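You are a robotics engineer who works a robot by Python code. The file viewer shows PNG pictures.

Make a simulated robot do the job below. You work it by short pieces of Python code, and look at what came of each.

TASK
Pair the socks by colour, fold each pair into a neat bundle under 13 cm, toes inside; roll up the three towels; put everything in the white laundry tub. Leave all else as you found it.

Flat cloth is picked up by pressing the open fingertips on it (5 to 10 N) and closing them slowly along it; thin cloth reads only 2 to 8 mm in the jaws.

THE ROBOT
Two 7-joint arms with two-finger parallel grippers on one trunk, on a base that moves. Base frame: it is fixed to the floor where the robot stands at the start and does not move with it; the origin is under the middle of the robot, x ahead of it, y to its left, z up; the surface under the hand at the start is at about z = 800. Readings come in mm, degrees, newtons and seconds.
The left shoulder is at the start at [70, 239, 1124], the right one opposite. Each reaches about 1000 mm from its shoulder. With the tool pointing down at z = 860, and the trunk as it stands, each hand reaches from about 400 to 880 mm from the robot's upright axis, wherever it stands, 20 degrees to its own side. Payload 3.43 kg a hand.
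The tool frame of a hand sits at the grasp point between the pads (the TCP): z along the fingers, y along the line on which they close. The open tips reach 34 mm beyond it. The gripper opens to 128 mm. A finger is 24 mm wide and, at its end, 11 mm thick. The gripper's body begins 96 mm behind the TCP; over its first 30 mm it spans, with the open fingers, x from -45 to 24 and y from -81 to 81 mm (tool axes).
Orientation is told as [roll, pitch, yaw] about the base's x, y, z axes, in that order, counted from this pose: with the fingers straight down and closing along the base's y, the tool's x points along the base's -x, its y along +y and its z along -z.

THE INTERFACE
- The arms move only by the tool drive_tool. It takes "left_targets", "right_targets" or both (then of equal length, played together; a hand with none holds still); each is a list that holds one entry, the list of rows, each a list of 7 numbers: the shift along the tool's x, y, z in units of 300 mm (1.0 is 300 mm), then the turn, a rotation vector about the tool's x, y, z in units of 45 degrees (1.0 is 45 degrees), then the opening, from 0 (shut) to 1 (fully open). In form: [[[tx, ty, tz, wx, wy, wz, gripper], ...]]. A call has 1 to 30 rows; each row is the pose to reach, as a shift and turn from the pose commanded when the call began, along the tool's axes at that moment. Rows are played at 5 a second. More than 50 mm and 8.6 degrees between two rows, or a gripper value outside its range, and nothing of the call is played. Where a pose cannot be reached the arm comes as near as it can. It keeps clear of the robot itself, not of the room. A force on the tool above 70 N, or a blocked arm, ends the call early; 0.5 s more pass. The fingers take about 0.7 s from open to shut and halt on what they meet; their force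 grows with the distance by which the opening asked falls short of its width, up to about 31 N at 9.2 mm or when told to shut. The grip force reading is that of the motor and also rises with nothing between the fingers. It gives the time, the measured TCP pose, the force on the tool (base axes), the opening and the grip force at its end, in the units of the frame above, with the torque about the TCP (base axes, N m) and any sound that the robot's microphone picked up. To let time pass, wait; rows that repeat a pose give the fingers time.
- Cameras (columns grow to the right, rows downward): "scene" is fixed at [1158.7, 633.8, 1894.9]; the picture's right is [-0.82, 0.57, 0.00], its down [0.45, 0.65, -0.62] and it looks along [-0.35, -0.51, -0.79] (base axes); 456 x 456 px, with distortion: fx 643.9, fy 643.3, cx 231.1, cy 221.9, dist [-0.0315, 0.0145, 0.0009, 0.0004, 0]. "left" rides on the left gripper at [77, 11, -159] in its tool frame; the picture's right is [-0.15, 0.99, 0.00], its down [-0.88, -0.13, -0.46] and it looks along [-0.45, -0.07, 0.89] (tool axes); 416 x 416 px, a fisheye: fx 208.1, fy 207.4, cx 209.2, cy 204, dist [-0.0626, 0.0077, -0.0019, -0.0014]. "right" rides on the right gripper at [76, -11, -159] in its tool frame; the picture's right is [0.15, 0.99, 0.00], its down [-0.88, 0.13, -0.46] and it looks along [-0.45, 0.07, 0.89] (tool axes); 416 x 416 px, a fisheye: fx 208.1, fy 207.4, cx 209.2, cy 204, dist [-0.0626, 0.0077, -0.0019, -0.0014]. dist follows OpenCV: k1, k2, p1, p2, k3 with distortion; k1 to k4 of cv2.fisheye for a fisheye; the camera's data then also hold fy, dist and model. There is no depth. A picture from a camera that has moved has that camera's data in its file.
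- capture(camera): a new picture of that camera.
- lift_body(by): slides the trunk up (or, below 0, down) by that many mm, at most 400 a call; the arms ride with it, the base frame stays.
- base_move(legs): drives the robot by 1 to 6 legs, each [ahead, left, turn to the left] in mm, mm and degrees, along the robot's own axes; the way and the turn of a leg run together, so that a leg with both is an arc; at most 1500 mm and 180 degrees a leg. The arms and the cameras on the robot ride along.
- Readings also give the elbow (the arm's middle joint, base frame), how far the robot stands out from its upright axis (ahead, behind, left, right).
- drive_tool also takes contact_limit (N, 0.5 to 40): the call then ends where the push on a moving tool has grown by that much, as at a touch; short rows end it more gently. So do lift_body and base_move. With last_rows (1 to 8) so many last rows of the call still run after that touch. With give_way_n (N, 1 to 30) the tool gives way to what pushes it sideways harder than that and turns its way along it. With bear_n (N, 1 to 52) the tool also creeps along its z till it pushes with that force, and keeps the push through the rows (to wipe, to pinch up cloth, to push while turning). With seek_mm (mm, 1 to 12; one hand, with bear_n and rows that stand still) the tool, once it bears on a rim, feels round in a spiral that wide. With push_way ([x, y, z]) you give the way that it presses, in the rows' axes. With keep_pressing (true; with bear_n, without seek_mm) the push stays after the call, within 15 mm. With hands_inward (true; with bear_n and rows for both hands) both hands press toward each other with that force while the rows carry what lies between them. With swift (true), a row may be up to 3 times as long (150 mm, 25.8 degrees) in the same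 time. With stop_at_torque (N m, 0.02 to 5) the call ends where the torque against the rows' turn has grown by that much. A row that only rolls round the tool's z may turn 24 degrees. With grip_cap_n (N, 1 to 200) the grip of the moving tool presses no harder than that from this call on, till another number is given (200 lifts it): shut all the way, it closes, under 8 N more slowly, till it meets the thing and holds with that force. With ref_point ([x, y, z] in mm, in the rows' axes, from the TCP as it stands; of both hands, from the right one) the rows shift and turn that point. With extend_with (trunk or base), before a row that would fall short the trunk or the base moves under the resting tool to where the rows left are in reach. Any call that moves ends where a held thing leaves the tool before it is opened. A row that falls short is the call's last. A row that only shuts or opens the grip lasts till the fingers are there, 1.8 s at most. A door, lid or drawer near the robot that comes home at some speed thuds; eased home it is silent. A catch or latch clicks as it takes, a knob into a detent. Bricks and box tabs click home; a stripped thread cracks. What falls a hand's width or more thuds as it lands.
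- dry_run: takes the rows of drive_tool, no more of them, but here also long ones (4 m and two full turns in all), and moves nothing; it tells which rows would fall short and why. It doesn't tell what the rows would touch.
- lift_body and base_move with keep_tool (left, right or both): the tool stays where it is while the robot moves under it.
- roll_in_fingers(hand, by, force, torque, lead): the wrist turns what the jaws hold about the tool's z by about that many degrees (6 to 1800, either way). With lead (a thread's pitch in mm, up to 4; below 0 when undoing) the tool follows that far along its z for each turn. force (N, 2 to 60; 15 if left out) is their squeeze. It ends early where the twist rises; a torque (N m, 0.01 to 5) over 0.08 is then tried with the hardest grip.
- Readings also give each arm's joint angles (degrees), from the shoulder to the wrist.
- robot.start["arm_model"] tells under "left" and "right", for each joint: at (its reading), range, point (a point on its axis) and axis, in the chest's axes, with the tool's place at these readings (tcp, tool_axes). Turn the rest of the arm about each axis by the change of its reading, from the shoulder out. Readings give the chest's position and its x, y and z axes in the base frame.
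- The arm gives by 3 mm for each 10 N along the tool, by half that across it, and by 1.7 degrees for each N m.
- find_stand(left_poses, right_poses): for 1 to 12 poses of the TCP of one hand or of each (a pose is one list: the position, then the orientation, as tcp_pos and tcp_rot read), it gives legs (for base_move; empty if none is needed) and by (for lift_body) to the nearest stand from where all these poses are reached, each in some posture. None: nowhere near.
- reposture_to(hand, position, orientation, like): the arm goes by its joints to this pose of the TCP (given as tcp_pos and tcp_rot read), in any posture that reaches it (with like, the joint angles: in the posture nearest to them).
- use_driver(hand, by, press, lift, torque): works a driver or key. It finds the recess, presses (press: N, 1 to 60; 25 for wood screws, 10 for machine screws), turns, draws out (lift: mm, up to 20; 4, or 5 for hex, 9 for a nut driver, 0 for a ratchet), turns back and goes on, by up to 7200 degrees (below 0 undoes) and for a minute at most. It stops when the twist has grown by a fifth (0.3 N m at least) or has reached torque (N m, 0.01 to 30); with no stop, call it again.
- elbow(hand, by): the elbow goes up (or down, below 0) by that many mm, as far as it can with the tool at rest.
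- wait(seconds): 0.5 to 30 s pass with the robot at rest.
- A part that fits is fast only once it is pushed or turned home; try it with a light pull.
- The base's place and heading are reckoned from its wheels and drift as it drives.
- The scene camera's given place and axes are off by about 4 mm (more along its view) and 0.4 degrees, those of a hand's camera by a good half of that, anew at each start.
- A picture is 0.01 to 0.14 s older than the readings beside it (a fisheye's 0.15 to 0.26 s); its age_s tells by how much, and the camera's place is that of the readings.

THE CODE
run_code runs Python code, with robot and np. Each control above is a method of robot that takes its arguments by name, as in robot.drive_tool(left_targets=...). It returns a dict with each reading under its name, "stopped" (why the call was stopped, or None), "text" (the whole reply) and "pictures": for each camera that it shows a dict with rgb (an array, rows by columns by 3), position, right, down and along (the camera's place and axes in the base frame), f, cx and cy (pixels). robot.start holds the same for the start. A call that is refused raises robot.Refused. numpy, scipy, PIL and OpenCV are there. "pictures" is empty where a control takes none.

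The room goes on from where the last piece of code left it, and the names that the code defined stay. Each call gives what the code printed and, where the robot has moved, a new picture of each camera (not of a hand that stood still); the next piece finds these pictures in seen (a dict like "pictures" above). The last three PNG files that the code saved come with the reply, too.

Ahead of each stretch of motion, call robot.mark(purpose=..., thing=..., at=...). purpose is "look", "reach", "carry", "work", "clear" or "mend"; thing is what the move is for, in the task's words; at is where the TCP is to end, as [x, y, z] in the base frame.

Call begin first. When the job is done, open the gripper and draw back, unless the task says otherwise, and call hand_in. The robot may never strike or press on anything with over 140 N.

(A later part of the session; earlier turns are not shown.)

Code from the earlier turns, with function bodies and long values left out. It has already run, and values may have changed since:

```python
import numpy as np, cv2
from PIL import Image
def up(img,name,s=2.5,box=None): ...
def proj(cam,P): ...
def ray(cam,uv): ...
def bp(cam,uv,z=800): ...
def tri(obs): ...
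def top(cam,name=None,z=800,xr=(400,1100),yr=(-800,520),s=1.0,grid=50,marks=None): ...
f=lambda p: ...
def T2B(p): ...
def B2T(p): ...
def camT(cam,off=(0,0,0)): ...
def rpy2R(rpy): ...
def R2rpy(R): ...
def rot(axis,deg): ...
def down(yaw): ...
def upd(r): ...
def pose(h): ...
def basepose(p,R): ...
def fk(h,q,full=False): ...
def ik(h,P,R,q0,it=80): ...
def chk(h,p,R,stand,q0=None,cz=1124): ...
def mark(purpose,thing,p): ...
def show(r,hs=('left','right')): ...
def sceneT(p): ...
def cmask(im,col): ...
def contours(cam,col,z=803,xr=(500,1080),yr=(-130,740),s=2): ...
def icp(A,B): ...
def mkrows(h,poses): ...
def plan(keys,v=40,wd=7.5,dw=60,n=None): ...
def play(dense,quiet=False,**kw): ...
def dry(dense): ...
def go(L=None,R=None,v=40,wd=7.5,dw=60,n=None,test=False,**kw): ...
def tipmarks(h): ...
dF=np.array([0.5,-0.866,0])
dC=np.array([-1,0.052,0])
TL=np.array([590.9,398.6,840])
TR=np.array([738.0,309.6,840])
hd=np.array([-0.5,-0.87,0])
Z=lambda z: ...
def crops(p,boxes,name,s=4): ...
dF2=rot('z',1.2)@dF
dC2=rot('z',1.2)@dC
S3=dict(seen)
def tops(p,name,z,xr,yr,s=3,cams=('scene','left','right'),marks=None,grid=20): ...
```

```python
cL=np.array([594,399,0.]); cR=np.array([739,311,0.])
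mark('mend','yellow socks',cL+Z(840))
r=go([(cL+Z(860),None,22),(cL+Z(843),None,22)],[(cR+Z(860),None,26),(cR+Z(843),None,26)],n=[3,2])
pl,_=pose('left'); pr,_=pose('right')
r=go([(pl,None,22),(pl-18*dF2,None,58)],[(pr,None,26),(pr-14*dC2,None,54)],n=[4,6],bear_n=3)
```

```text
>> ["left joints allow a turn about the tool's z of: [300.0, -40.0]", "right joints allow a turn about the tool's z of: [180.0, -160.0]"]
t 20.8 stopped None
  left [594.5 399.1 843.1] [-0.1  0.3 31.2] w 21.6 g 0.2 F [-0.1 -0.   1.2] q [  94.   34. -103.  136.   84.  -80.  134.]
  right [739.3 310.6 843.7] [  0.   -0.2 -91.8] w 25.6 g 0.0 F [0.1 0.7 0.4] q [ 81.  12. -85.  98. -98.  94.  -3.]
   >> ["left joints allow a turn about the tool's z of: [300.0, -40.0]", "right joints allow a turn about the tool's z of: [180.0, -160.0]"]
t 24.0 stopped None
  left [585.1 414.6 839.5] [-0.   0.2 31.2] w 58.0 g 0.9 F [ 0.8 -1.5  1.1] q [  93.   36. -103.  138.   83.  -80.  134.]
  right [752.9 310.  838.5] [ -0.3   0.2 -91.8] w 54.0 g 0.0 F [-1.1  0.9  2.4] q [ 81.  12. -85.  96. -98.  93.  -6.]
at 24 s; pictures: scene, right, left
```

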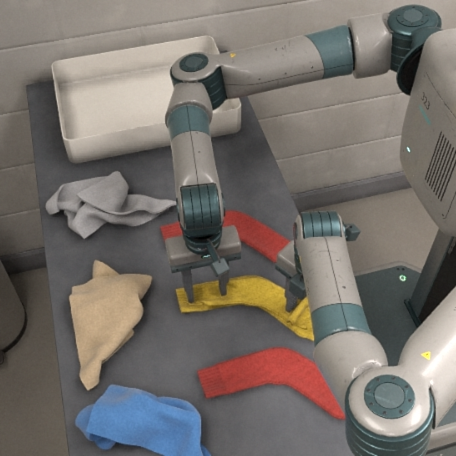

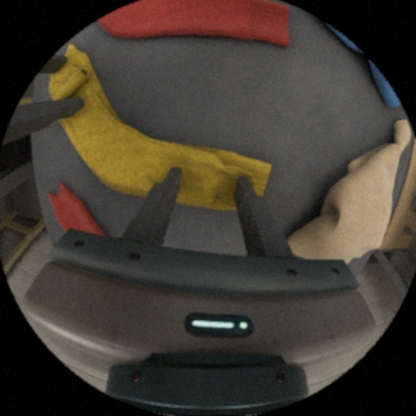

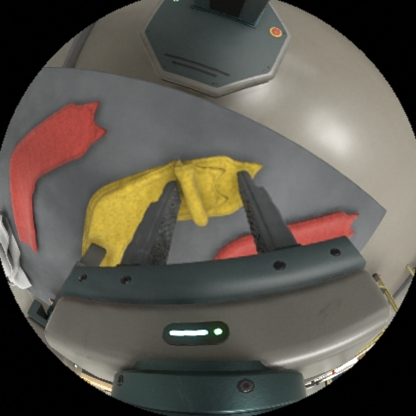

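```python
crops(seen,[('scene',(160,230,350,360))],'a.png',5)
crops(seen,[('right',(30,30,290,230)),('left',(70,110,290,290))],'b.png',3.3)
tops(seen,'c.png',806,(520,820),(250,490),3,cams=('left','right'),marks=tipmarks('left')+tipmarks('right'))
```

```text
at 24 s; pictures: a.png, b.png, c.png
```

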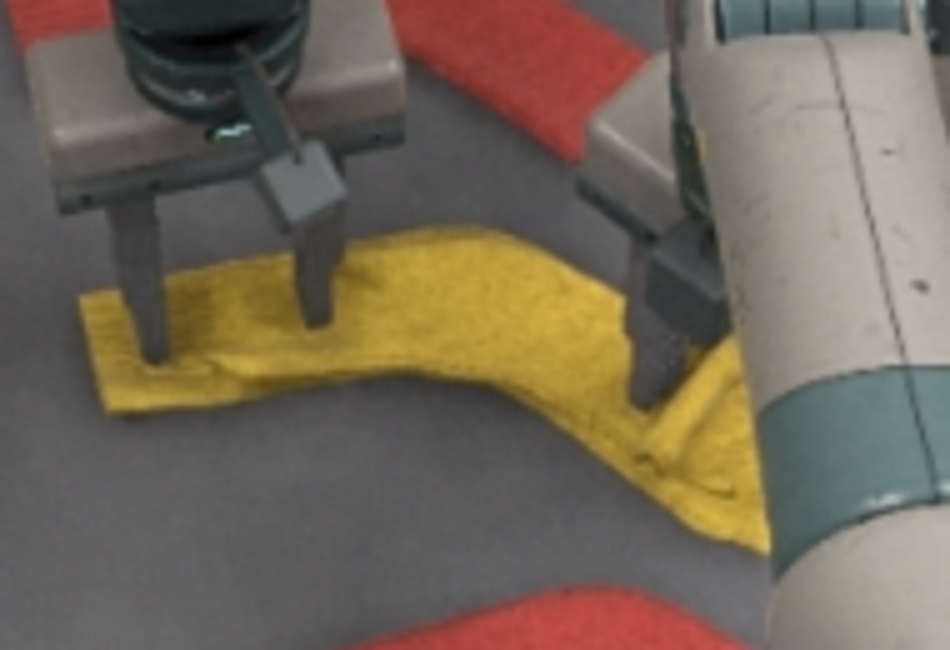

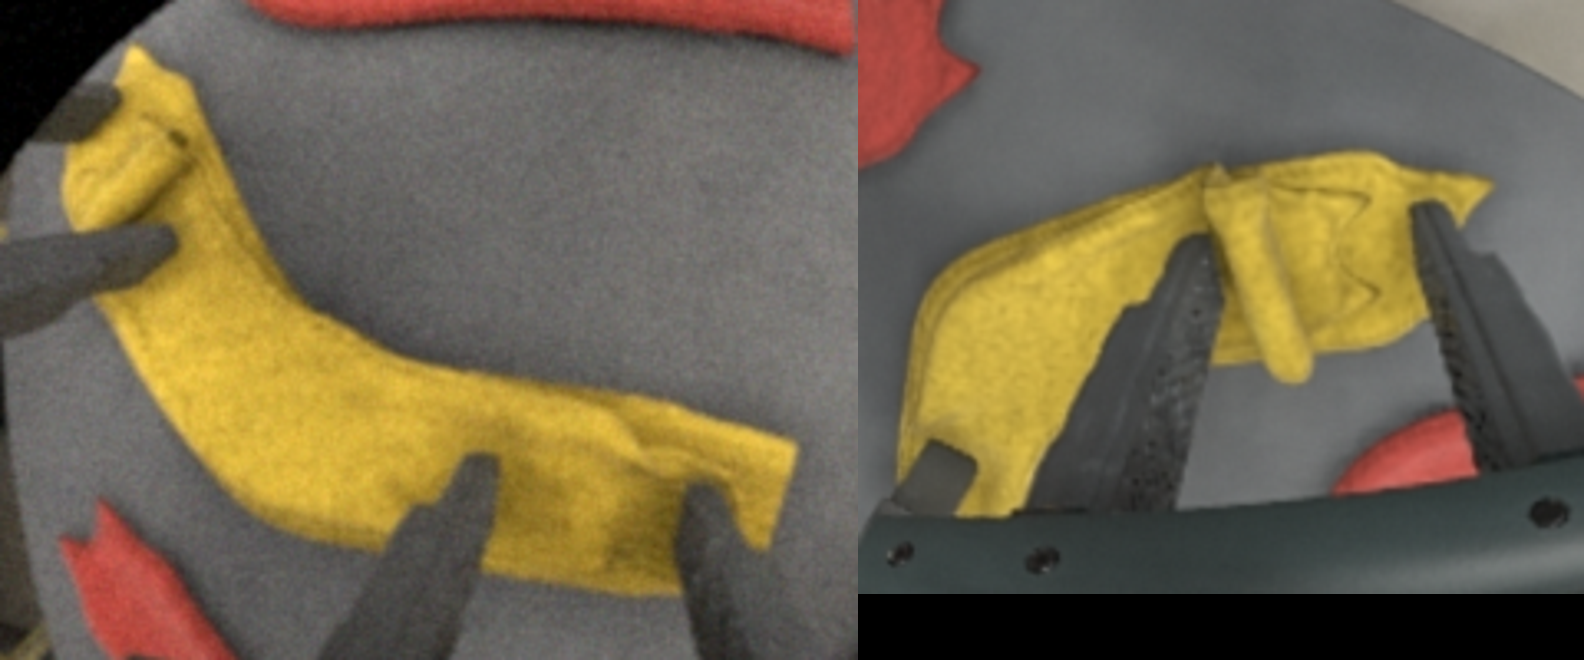

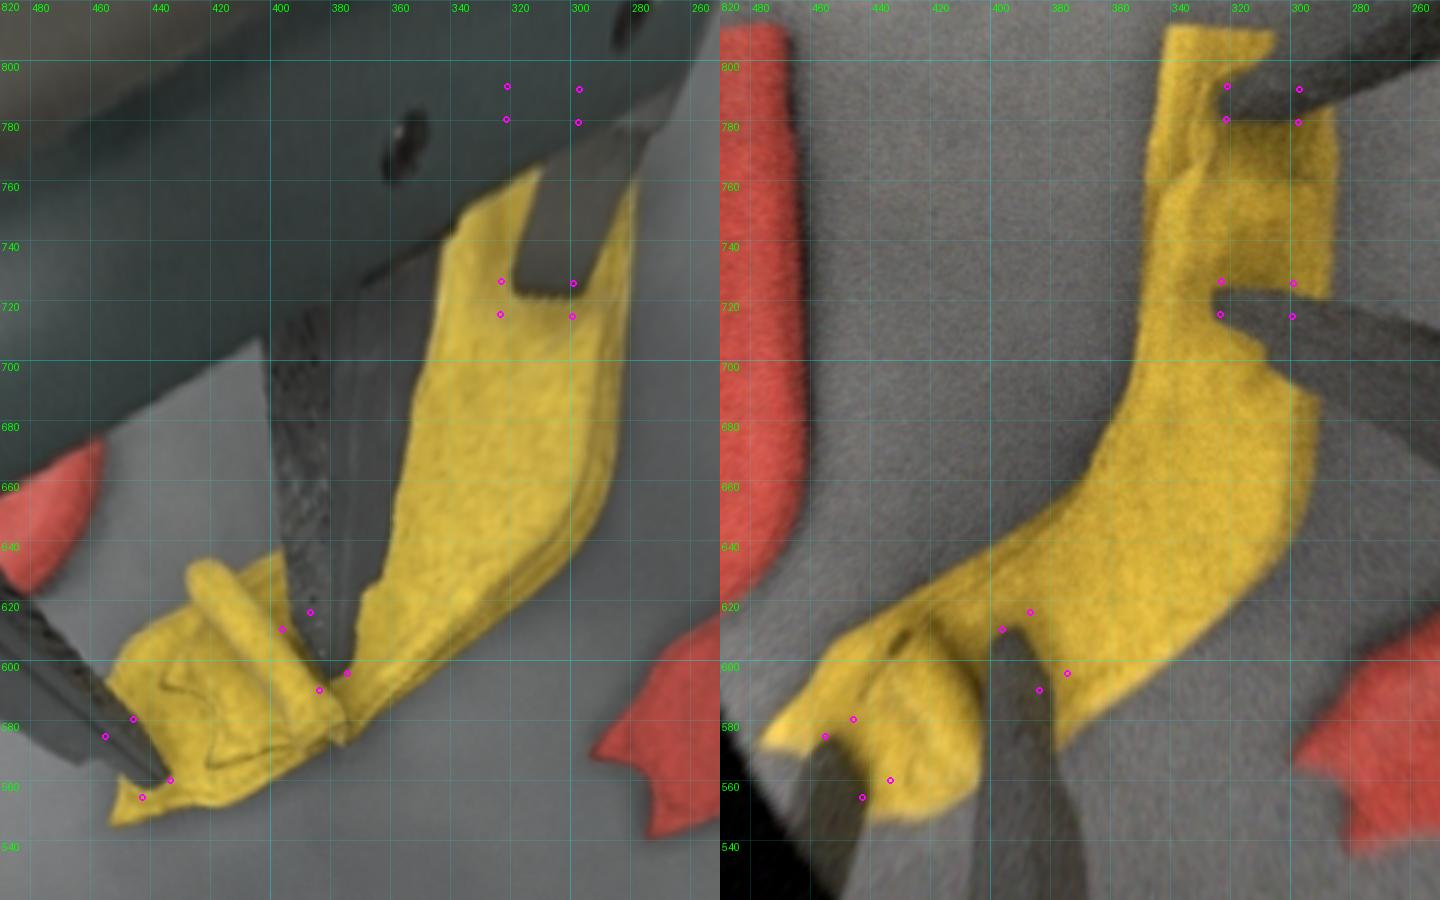

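```python
pl,_=pose('left'); cL=np.array([596,402,0.])
mark('mend','yellow socks',cL+Z(839))
r=go([(pl+Z(18),None,58),(cL+Z(858),None,25),(cL+Z(840),None,25)],n=[1,3,2])
pl,_=pose('left')
r=go([(pl,None,25),(pl-18*dF2,None,61)],n=[3,6],bear_n=7)
```

```text
>> ["left joints allow a turn about the tool's z of: [300.0, -40.0]"]
t 25.9 stopped None
  left [595.7 401.9 840.1] [-0.   0.4 31.2] w 24.8 g 0.0 F [0.1 0.3 0.9] q [  93.   34. -103.  135.   84.  -80.  133.]
   >> ["left joints allow a turn about the tool's z of: [300.0, -40.0]"]
t 29.4 stopped None
  left [586.9 416.9 838. ] [-0.4  0.1 31. ] w 61.2 g 1.0 F [ 1.5 -1.   6.6] q [  93.   37. -103.  138.   82.  -80.  133.]
at 29 s; pictures: scene, left
```

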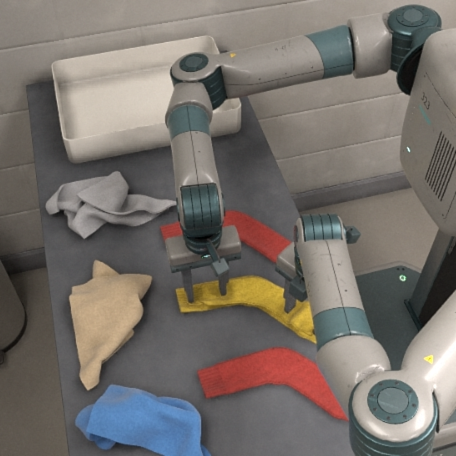

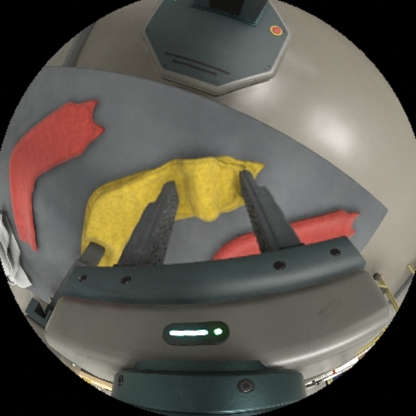

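```python
def snap():
    return {k:robot.capture(camera=k)['pictures'][k] for k in('scene','left','right')}
P=snap()
crops(P,[('right',(30,30,290,230)),('left',(70,110,290,290))],'b.png',3.3)
tops(P,'c.png',806,(520,820),(250,490),3,cams=('left','right'),marks=tipmarks('left')+tipmarks('right'))
```

```text
at 29 s; pictures: b.png, c.png
```

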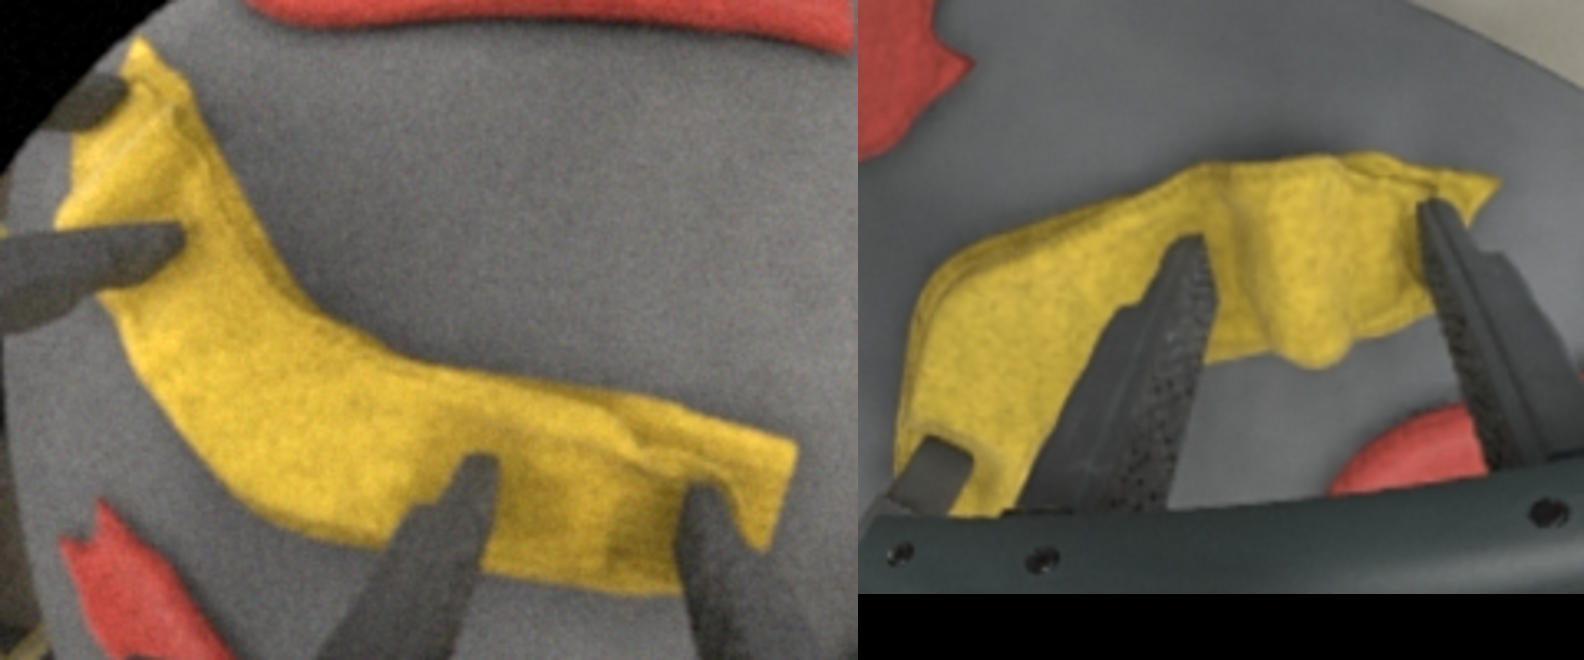

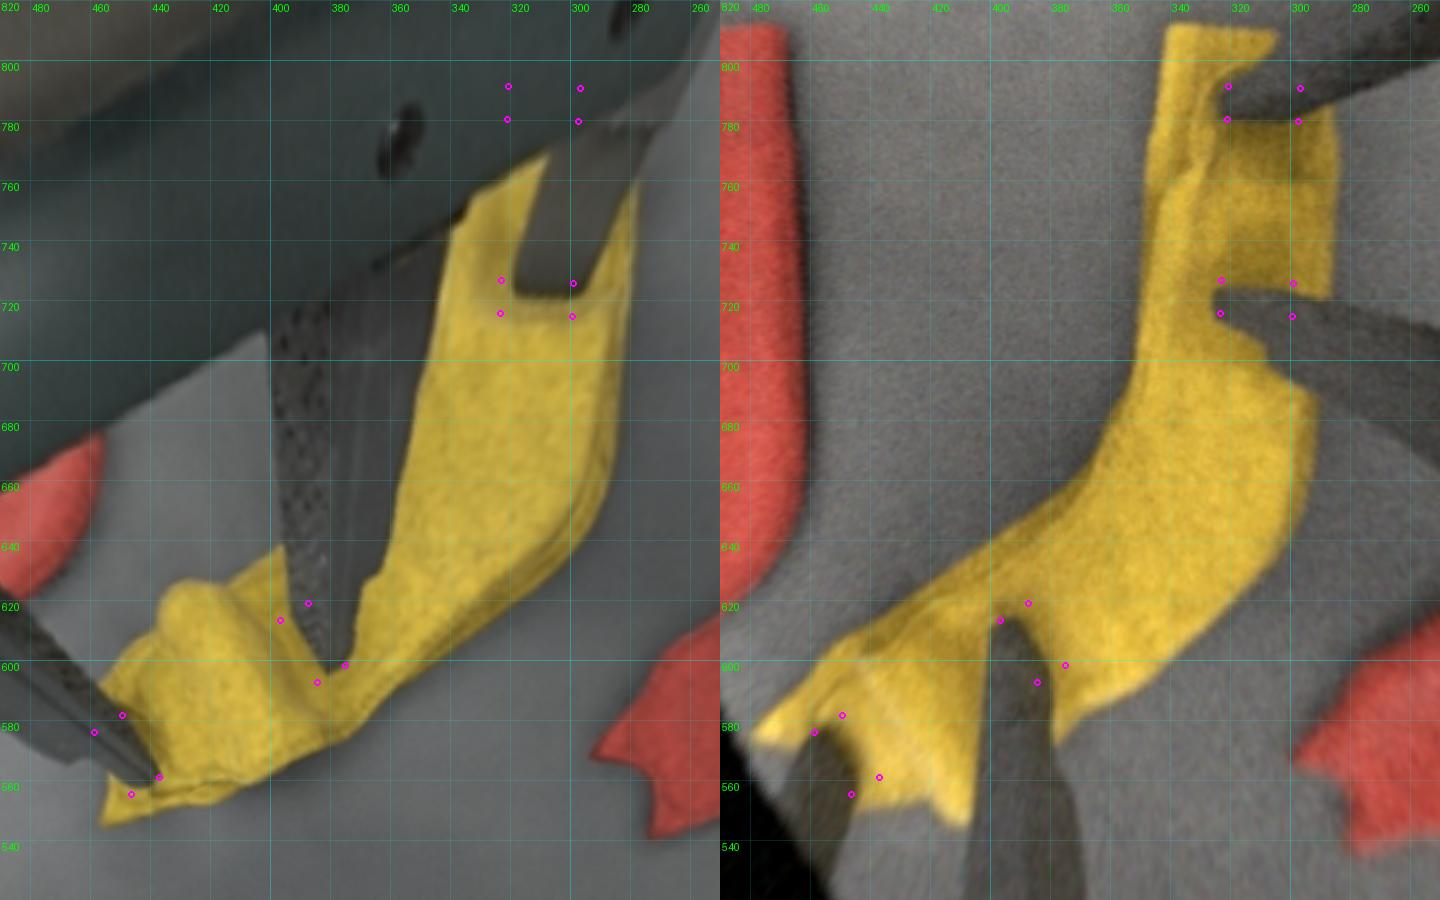

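```python
pl,_=pose('left')
mark('work','yellow socks',pl+25*dF2)
r=go([(pl+25*dF2,None,0),(None,None,0)],n=[9,1],bear_n=8)
P=snap()
crops(P,[('right',(30,30,290,230)),('left',(70,110,290,290))],'b.png',3.3)
```

```text
>> ["left joints allow a turn about the tool's z of: [300.0, -40.0]"]
t 36.6 stopped None
  left [599.4 396.2 838.1] [-0.1  0.2 31. ] w 6.8 g 15.1 F [0.4 1.7 7.9] q [  92.   33. -102.  134.   84.  -81.  133.]
at 37 s; pictures: scene, left, b.png
```

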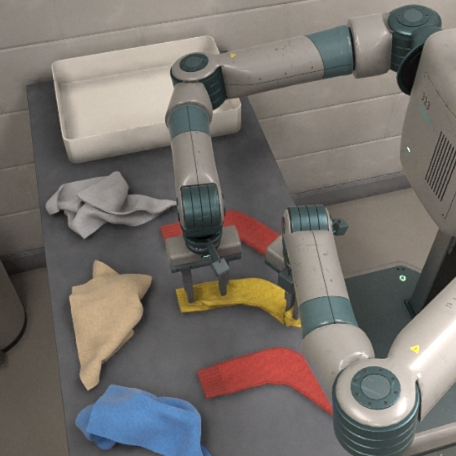

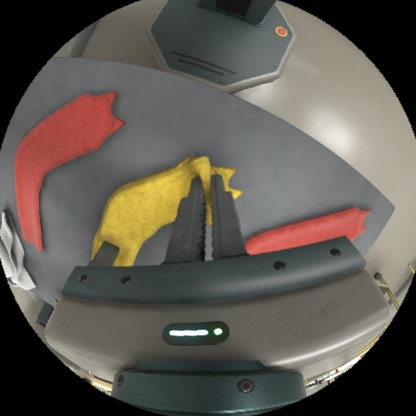

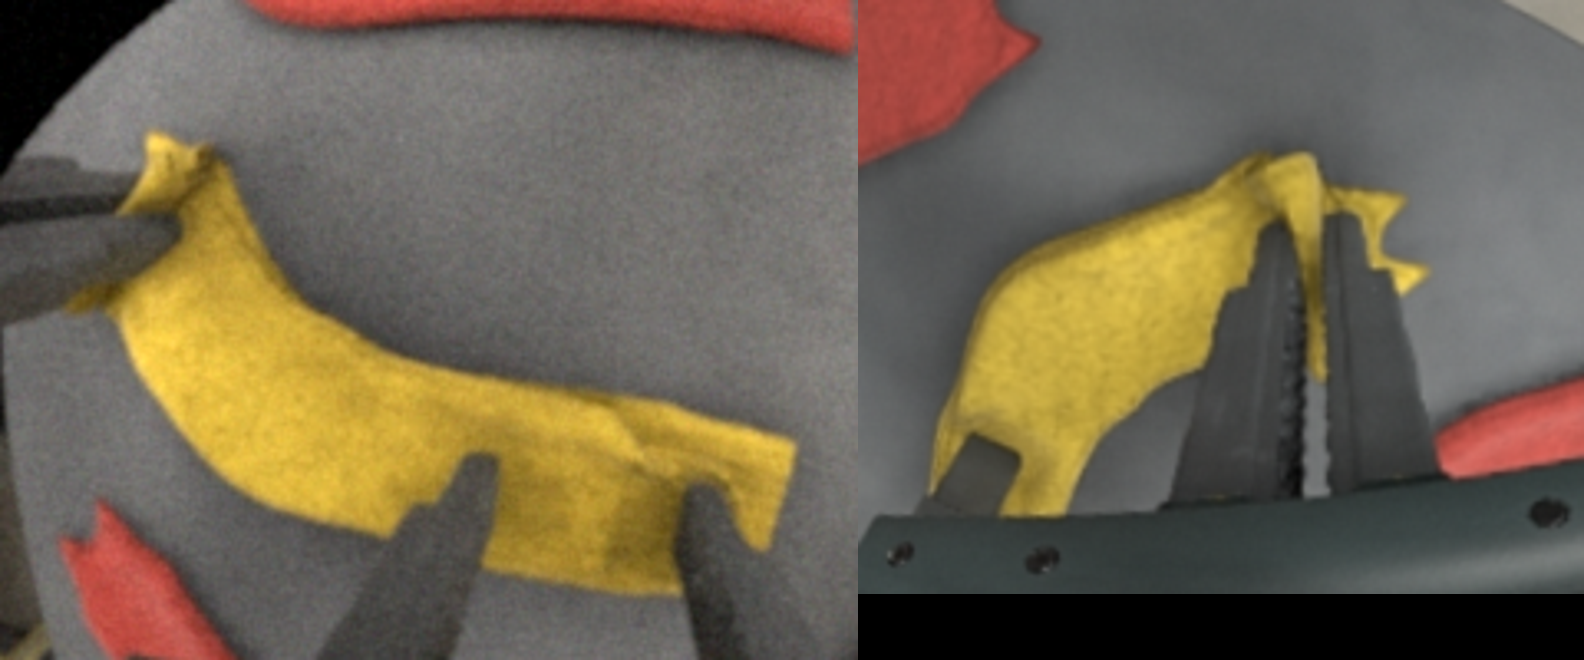

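```python
def dvec(a): return np.array([np.cos(np.radians(a)),np.sin(np.radians(a)),0])
def tilt(yaw,heading,th):   # hand body leans toward heading by th
    return rot(np.cross([0,0,1],dvec(heading)),th)@down(yaw)
def tip(p,R,w): return (np.array(p,float)-34*R[:,2],R,w)
def tipof(h):
    p,R=pose(h); return p+34*R[:,2]
pr,_=pose('right')
t0=tipof('left'); print(t0)
Lk=[tip(t0+[3,-5,30],tilt(35,-55,3),0),
    tip((622,366,858),tilt(48,-42,18),0),
    tip((652,339,852),tilt(60,-30,35),0),
    tip((673,328,824),tilt(66,-24,45),0)]
Rk=[(pr+[0,-10,35],None,54),(pr+[0,-100,70],None,54),(pr+[0,-190,75],None,50),(pr+[0,-240,75],None,45)]
q=None
for k in Lk: q=chk('left',np.round(k[0]),k[1],(182,279),q)
go(Lk,Rk,v=30,wd=6,test=True)
```

```text
[599.35969162 396.09099396 804.10025892]
left [603. 390. 868.] [  96.   31. -101.  131.   91.  -83.  134.] 0.0 0.0 elbow [ 633.  713. 1158.]
left [630. 359. 890.] [  99.   21. -103.  113.  108.  -89.  138.] 0.0 0.0 elbow [ 659.  640. 1186.]
left [669. 329. 880.] [  98.   10. -110.   89.  123.  -97.  133.] 0.0 0.0 elbow [ 676.  564. 1175.]
left [695. 318. 848.] [  94.    3. -117.   71.  131. -102.  127.] 0.0 0.0 elbow [ 681.  515. 1143.]
10 rows; left hand would fall short: row 6, 7 (row 6: the arm would meet the other arm; short by 16.0 mm and 7.0 degrees; the last pose is in reach with the trunk moved by -300.0 mm; with extend_with the robot looks for a place from which the rows are in reach)
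right hand would fall short: row 6 (row 6: the arm would meet the other arm; short by 18.0 mm and 0.0 degrees; another posture of the arm reaches the last pose; with extend_with the robot looks for a place from which the rows are in reach)
at 37 s; pictures: scene
```

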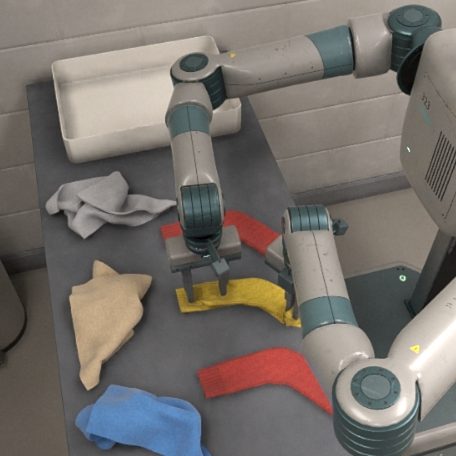

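```python
Lk=[tip(t0+[1,-2,14],tilt(32,-57,0),0),
    tip(t0+[6,-9,38],tilt(37,-55,4),0),
    tip((622,366,858),tilt(48,-42,18),0),
    tip((652,339,852),tilt(60,-30,35),0),
    tip((673,328,824),tilt(66,-24,45),0)]
Rk=[(pr+[0,-15,35],None,54),(pr+[-5,-150,75],None,54),(pr+[-10,-250,85],None,50),(pr+[-10,-300,85],None,45),(pr+[-10,-310,85],None,45)]
go(Lk,Rk,v=42,wd=6,n=[1.5,0,0,0,3],test=True)
```

```text
15 rows; every row is in reach
at 37 s; pictures: scene
```

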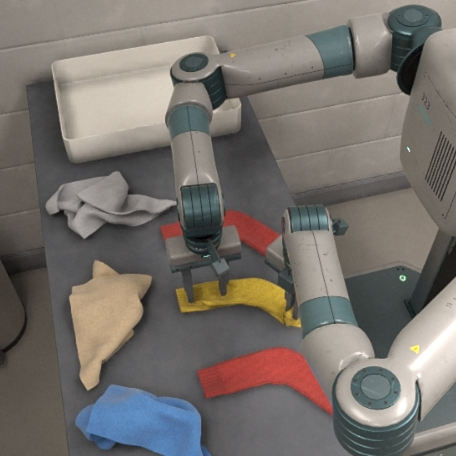

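```python
mark('work','yellow socks',Lk[-1][0])
r=go(Lk,Rk,v=42,wd=6,n=[1.5,0,0,0,3])
P=snap()
crops(P,[('scene',(150,220,350,360))],'a.png',5)
crops(P,[('right',(0,0,416,260)),('left',(70,80,330,290))],'b.png',2.6)
```

```text
>> ["left joints allow a turn about the tool's z of: [310.0, -60.0]", "right joints allow a turn about the tool's z of: [200.0, -140.0]"]
t 41.1 stopped None
  left [695.9 318.2 844.8] [44.8 -0.2 66. ] w 6.4 g 14.8 F [ 2.7 -0.4 -1.5] q [  91.    6. -109.   73.  126. -106.  132.]
  right [7.426e+02 5.000e-01 9.240e+02] [  0.1   0.1 -91.7] w 44.0 g 0.2 F [ 0.3  0.7 -0.6] q [ 86.  51. -78. 112. -89.  99. -28.]
at 43 s; pictures: scene, right, left, a.png, b.png
```

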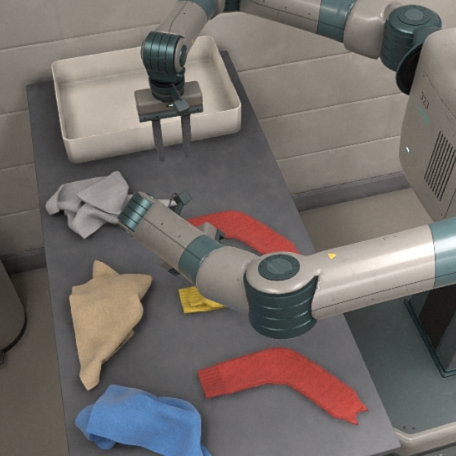

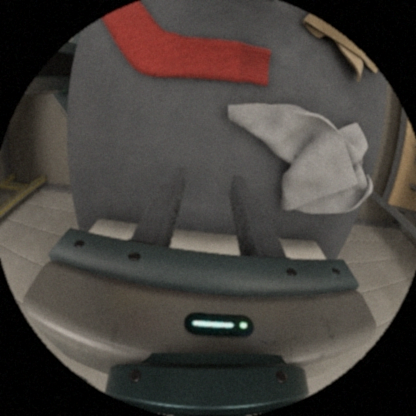

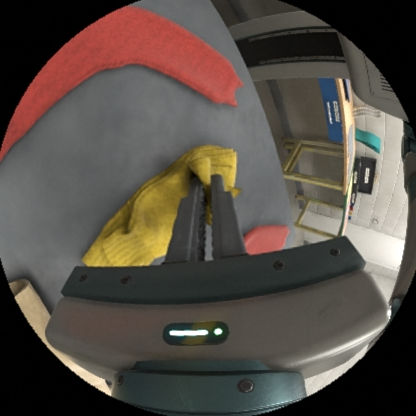

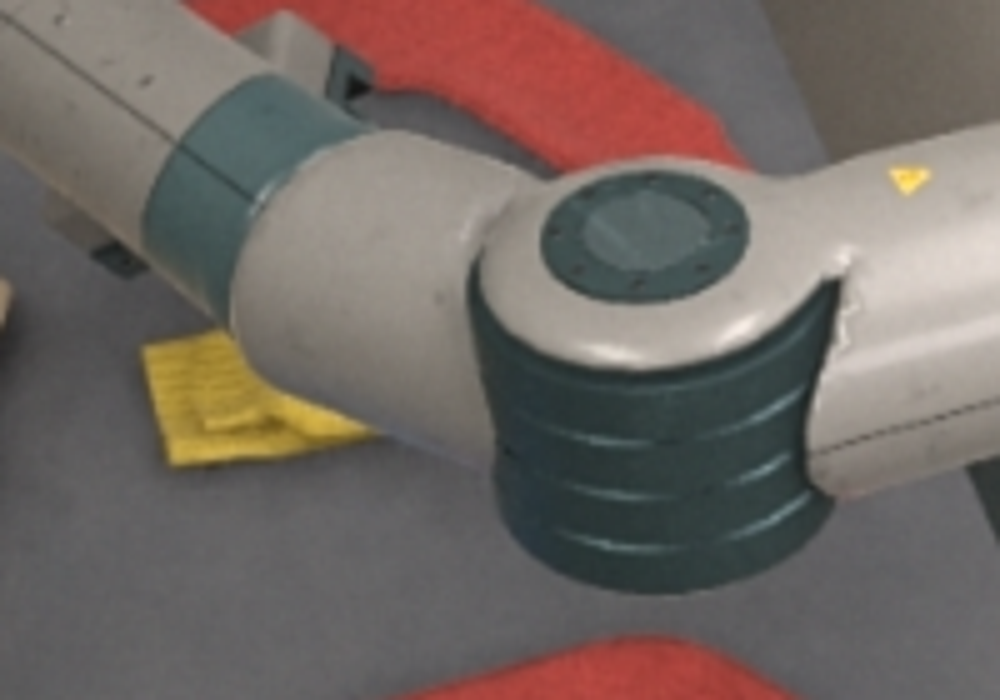

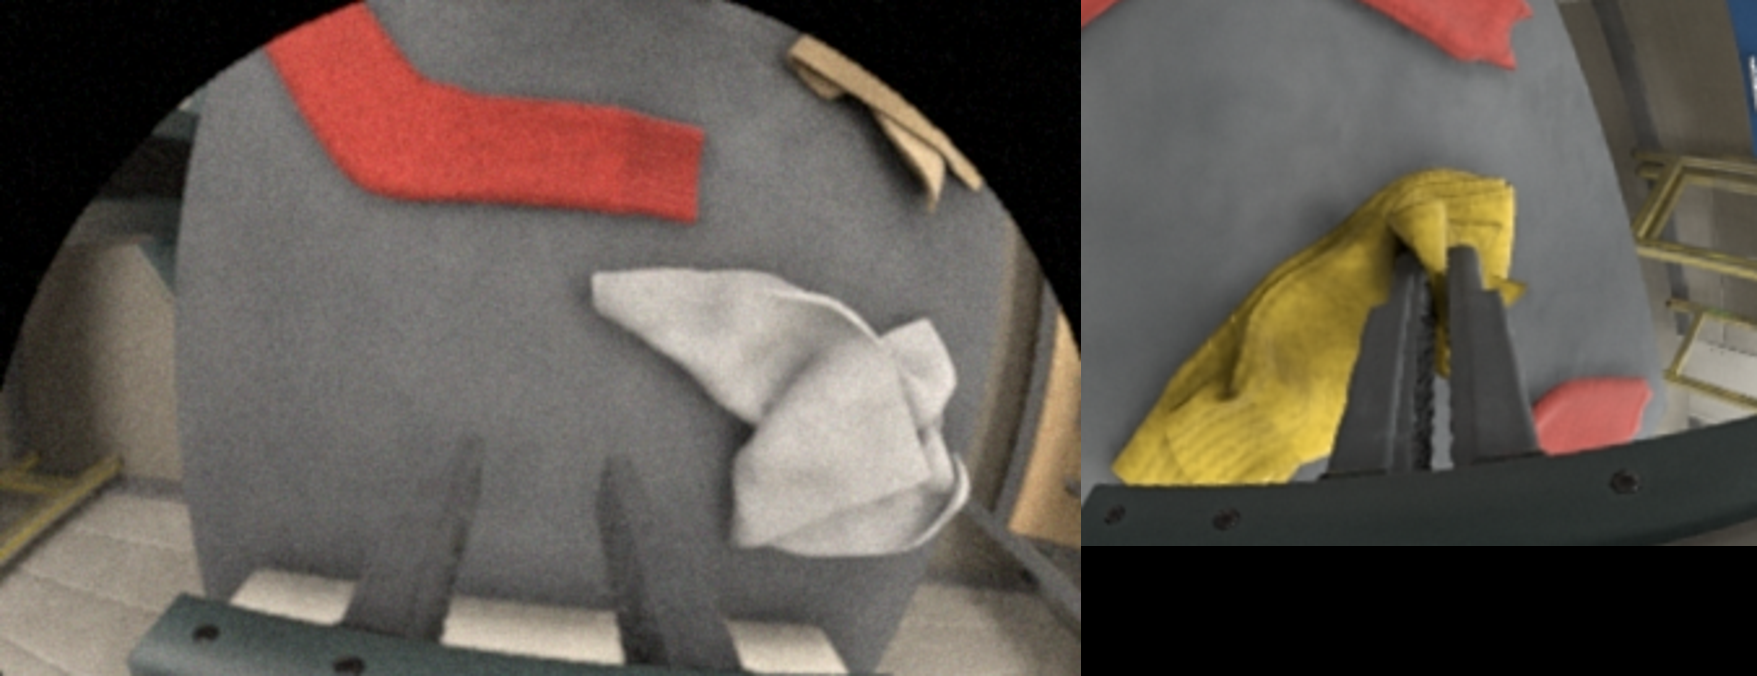

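```python
pl,Rl=pose('left'); yl=Rl[:,1]; print(yl,Rl[:,2])
mark('clear','yellow socks',(620,500,930))
r=go([(pl+12*yl+Z(2),None,30),(pl+14*yl-40*Rl[:,2]+Z(5),None,34)],n=[3,3],quiet=True)
pl,Rl=pose('left'); pr,_=pose('right')
mark('reach','yellow socks',(790,312,880))
Lk=[(pl+[0,30,45],tilt(58,-24,30),40),((680,460,945),tilt(45,-24,8),46),((610,540,930),down(36),50),((600,550,925),down(36),50)]
Rk=[(pr+[0,2,0],None,45),((755,90,920),None,45),((780,250,900),None,45),((790,312,880),None,45)]
go(Lk,Rk,test=True)
r=go(Lk,Rk)
P=snap()
crops(P,[('scene',(150,220,350,360))],'a.png',5)
crops(P,[('right',(30,30,290,230)),('left',(0,110,220,310))],'b.png',3.3)
tops(P,'c.png',808,(580,850),(230,410),3,marks=tipmarks('right'))
```

```text
[-0.64922555  0.28636143  0.70462992] [-0.64270795  0.28886328 -0.70956641]
   >> ["left joints allow a turn about the tool's z of: [300.0, -60.0]"]
12 rows; every row is in reach
   >> ["left joints allow a turn about the tool's z of: [280.0, -60.0]", "right joints allow a turn about the tool's z of: [190.0, -160.0]"]
t 49.0 stopped None
  left [599.9 549.9 925. ] [ 0.1  0.3 35.9] w 49.6 g 0.1 F [-0.3 -0.3 -0.2] q [ 109.   59. -106.  138.   98.  -84.  114.]
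  right [790.4 312.1 879.6] [ -0.1  -0.1 -91.8] w 44.0 g 0.0 F [ 0.3  0.2 -0.5] q [ 84.  11. -83.  88. -96.  96. -12.]
at 49 s; pictures: scene, right, left, a.png, b.png, c.png
```

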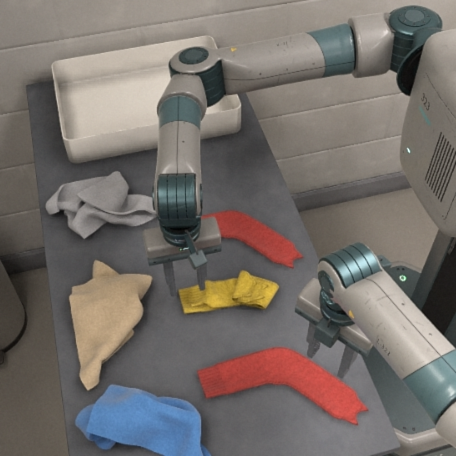

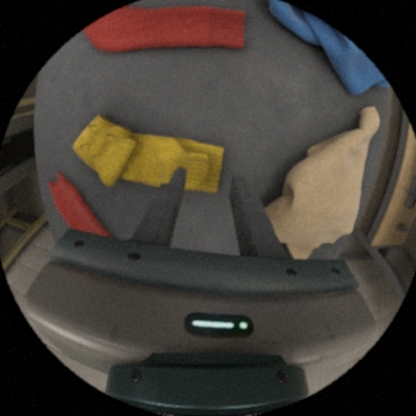

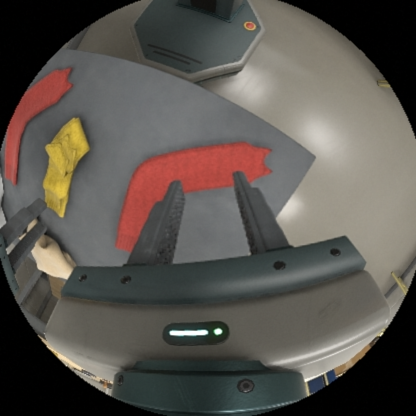

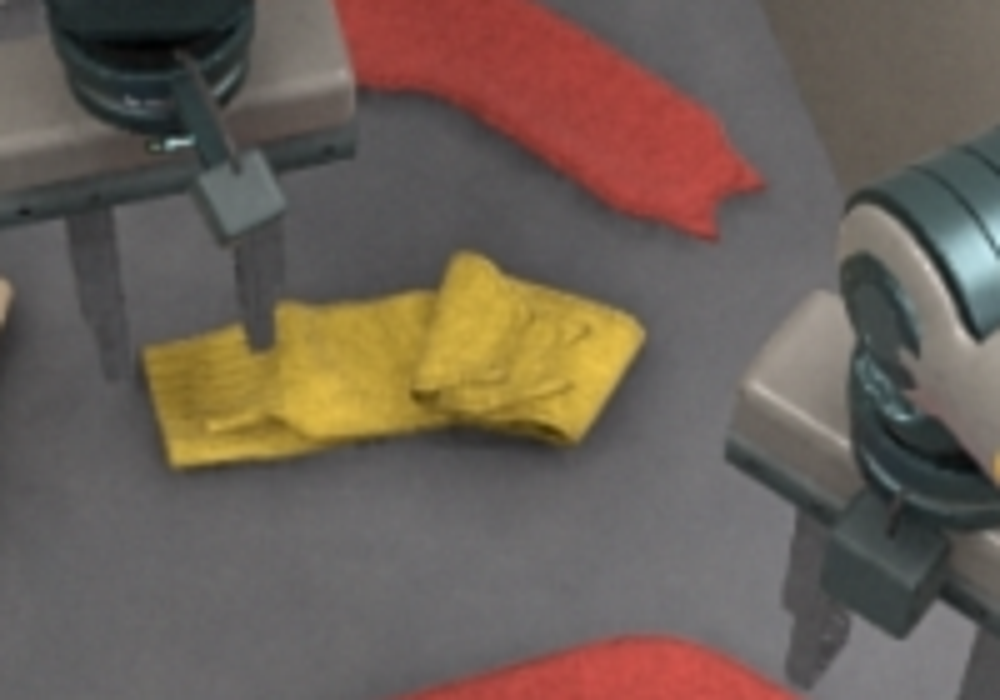

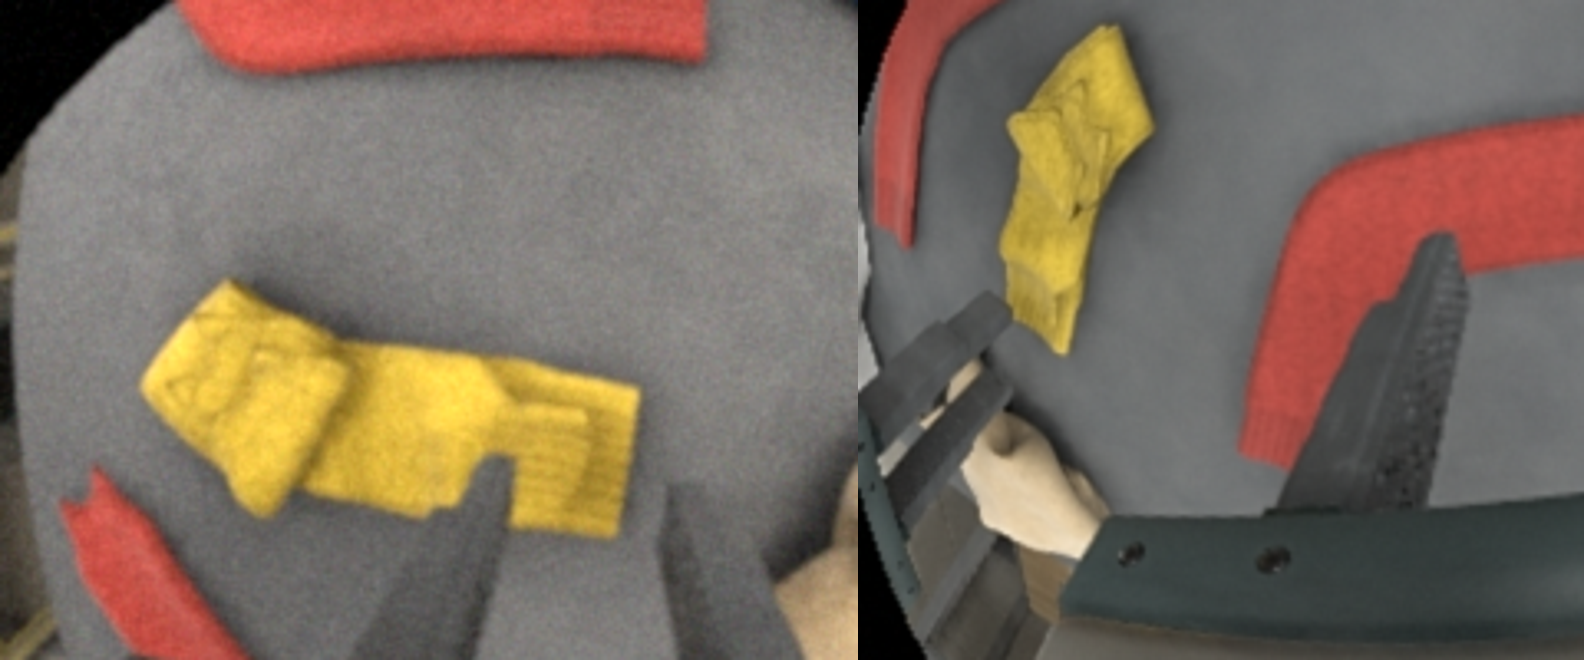

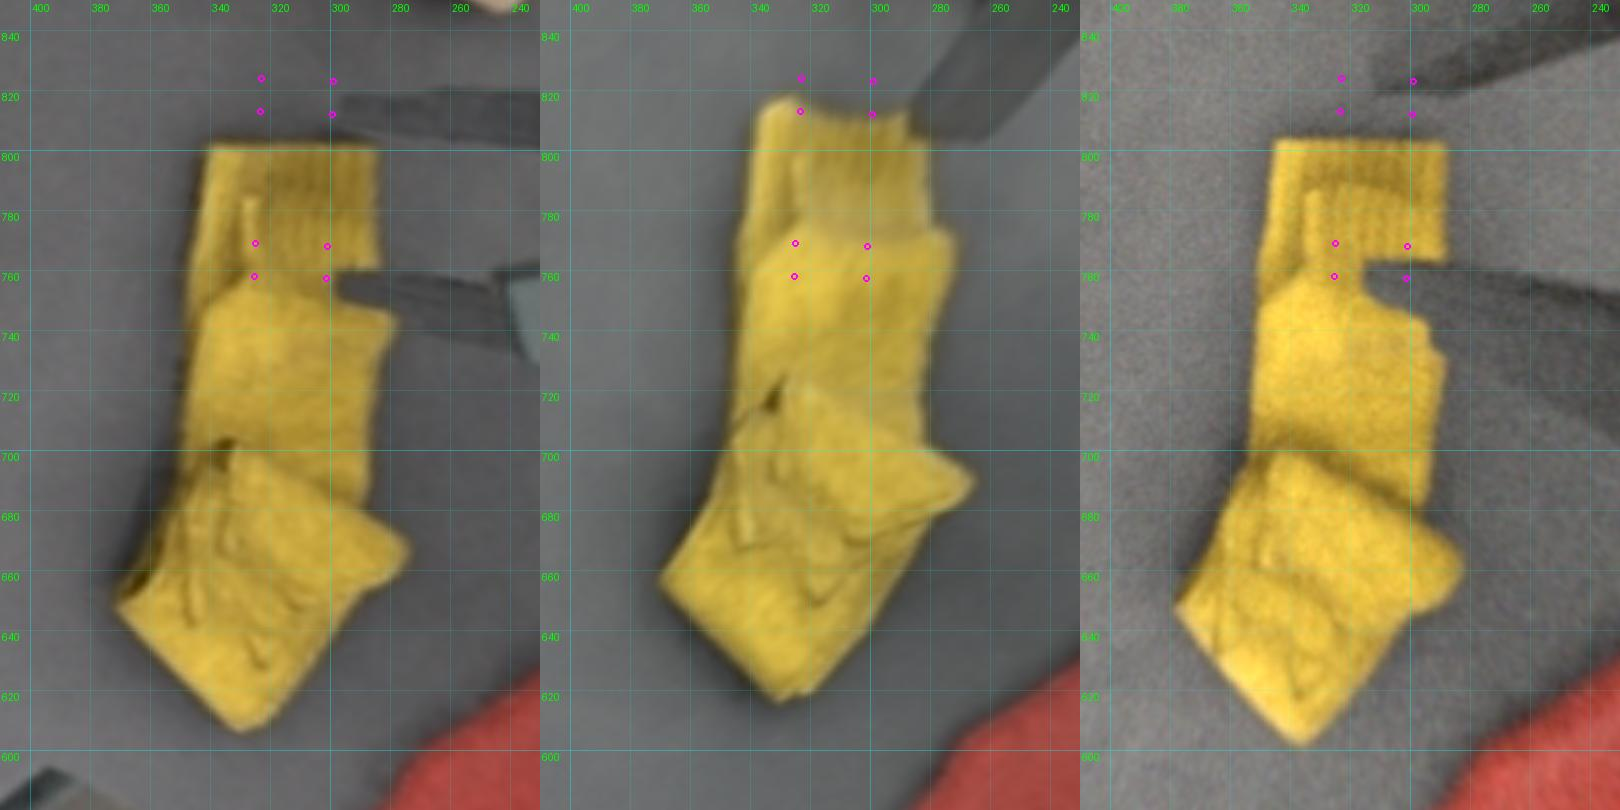

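```python
mark('reach','yellow socks',(775,315,836))
r=go(R=[tip((788,315,825),tilt(-91,0,3),40),tip((788,315,806),tilt(-91,0,4),40)],n=[2,2],quiet=True)
t=tipof('right')
r=go(R=[tip(t,tilt(-91,0,4),40),tip(t+[-9,0,0],tilt(-91,0,6),22),tip(t+[-17,0,0],tilt(-91,0,10),0),(None,None,0)],n=[4,3,4,1],bear_n=6)
P=snap()
crops(P,[('scene',(150,220,350,360))],'a.png',5)
crops(P,[('right',(30,30,290,230)),('left',(0,110,220,310))],'b.png',3.3)
```

```text
>> ["right joints allow a turn about the tool's z of: [190.0, -150.0]"]
   >> ["right joints allow a turn about the tool's z of: [190.0, -150.0]"]
t 53.1 stopped None
  right [777.7 315.1 836.8] [-10.   -0.3 -91.1] w 4.2 g 31.1 F [0.4 0.4 5. ] q [ 80.   9. -83.  81. -91.  97. -17.]
at 53 s; pictures: scene, right, a.png, b.png
```

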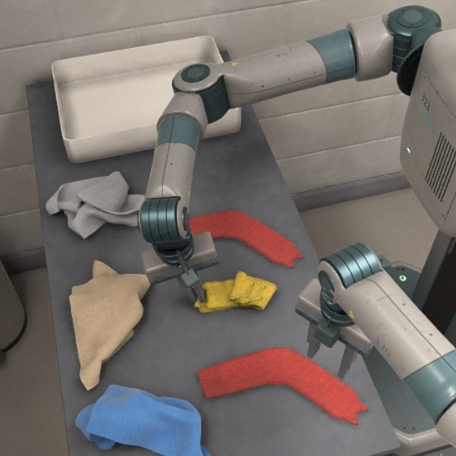

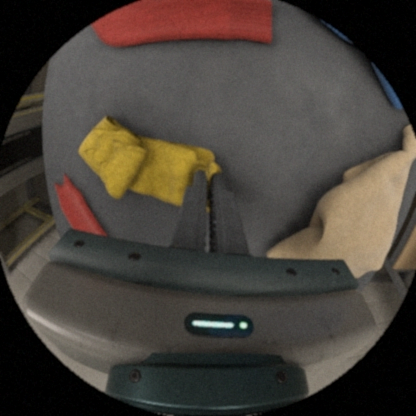

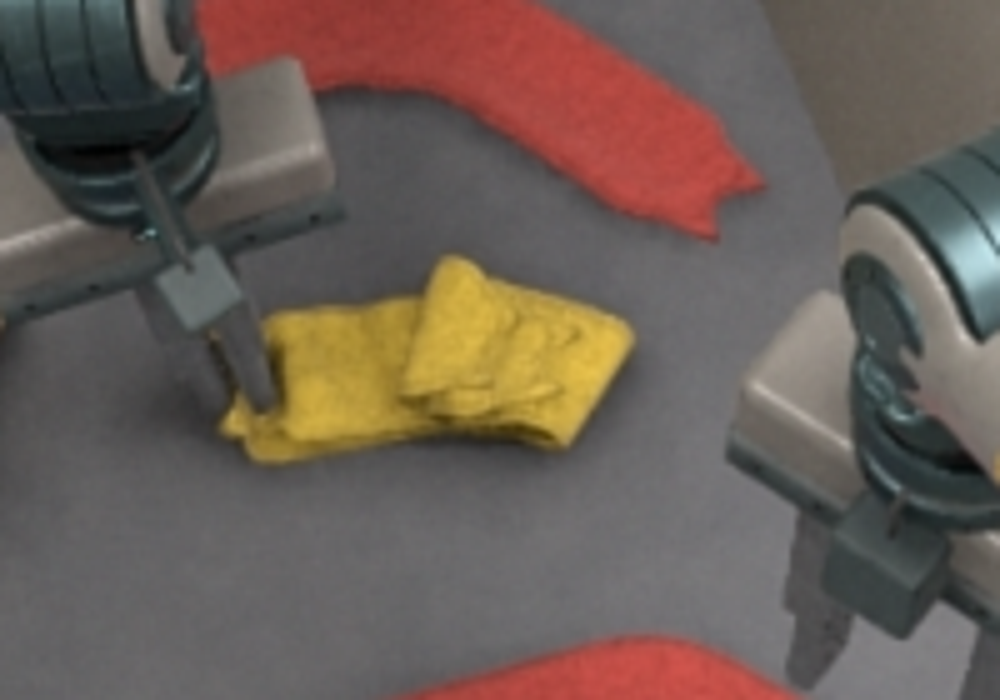

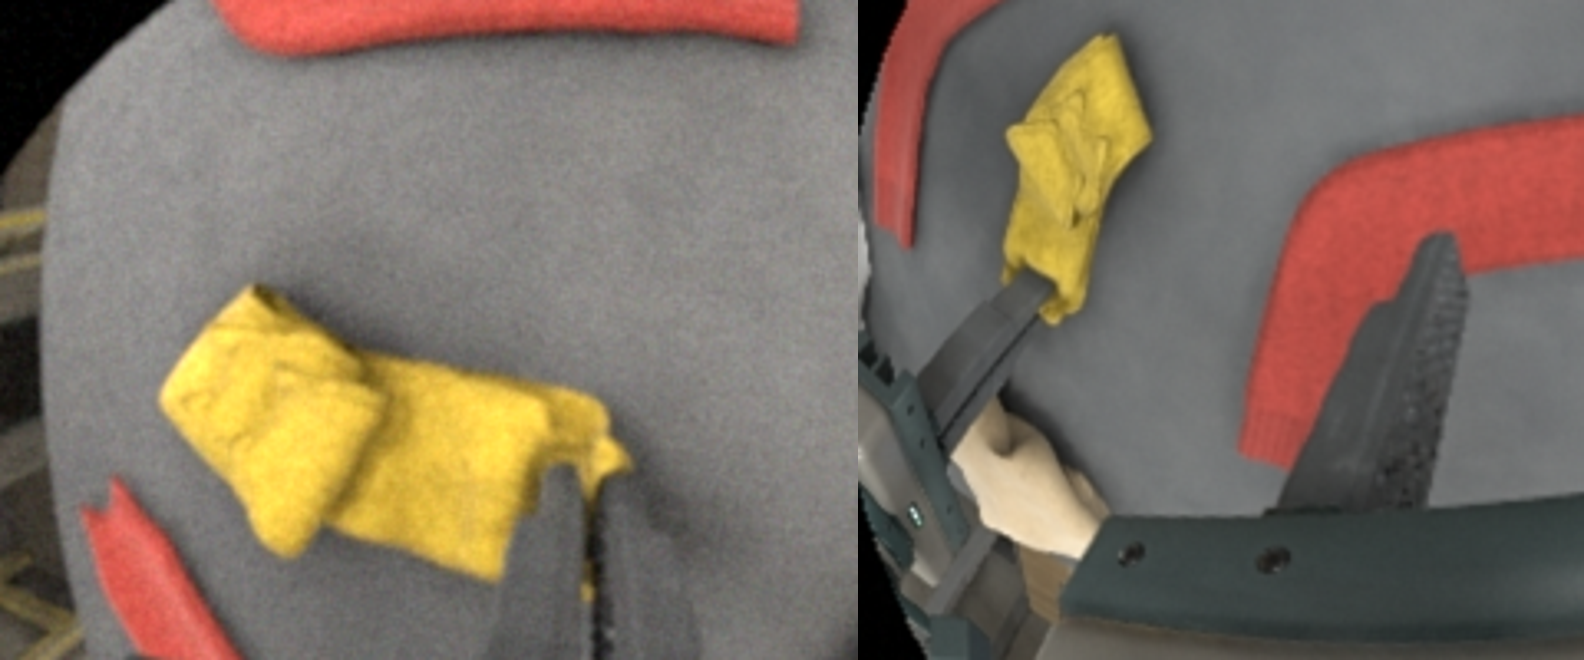

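```python
t0=tipof('right'); print(t0)
Rk=[tip(t0+[-4,0,28],tilt(-91,180,-5),0),
    tip((745,316,864),tilt(-95,176,6),0),
    tip((705,319,876),tilt(-101,170,20),0),
    tip((668,325,862),tilt(-107,164,33),0),
    tip((648,331,838),tilt(-110,161,40),0)]
q=None
for k in Rk: q=chk('right',np.round(k[0]),k[1],(182,279),q)
go(R=Rk,v=22,wd=6,test=True)
```

```text
[771.7818482  315.04687867 803.31699538]
right [771. 315. 865.] [ 84.  10. -85.  86. -91.  95. -13.] 0.1 0.0 elbow [ 677.   -3. 1082.]
right [741. 316. 898.] [ 89.  12. -88. 101. -96.  92.   4.] 0.0 0.0 elbow [ 677.  -18. 1120.]
right [694. 321. 908.] [  95.    9.  -95.  116. -105.   93.   28.] 0.1 0.0 elbow [ 678.    4. 1162.]
right [650. 330. 891.] [ 101.   -1. -106.  123. -110.   96.   53.] 0.1 0.0 elbow [ 673.   81. 1200.]
right [627. 338. 864.] [ 102.  -10. -113.  124. -111.   98.   66.] 0.1 0.0 elbow [ 660.  146. 1203.]
10 rows; every row is in reach
at 53 s; pictures: scene
```

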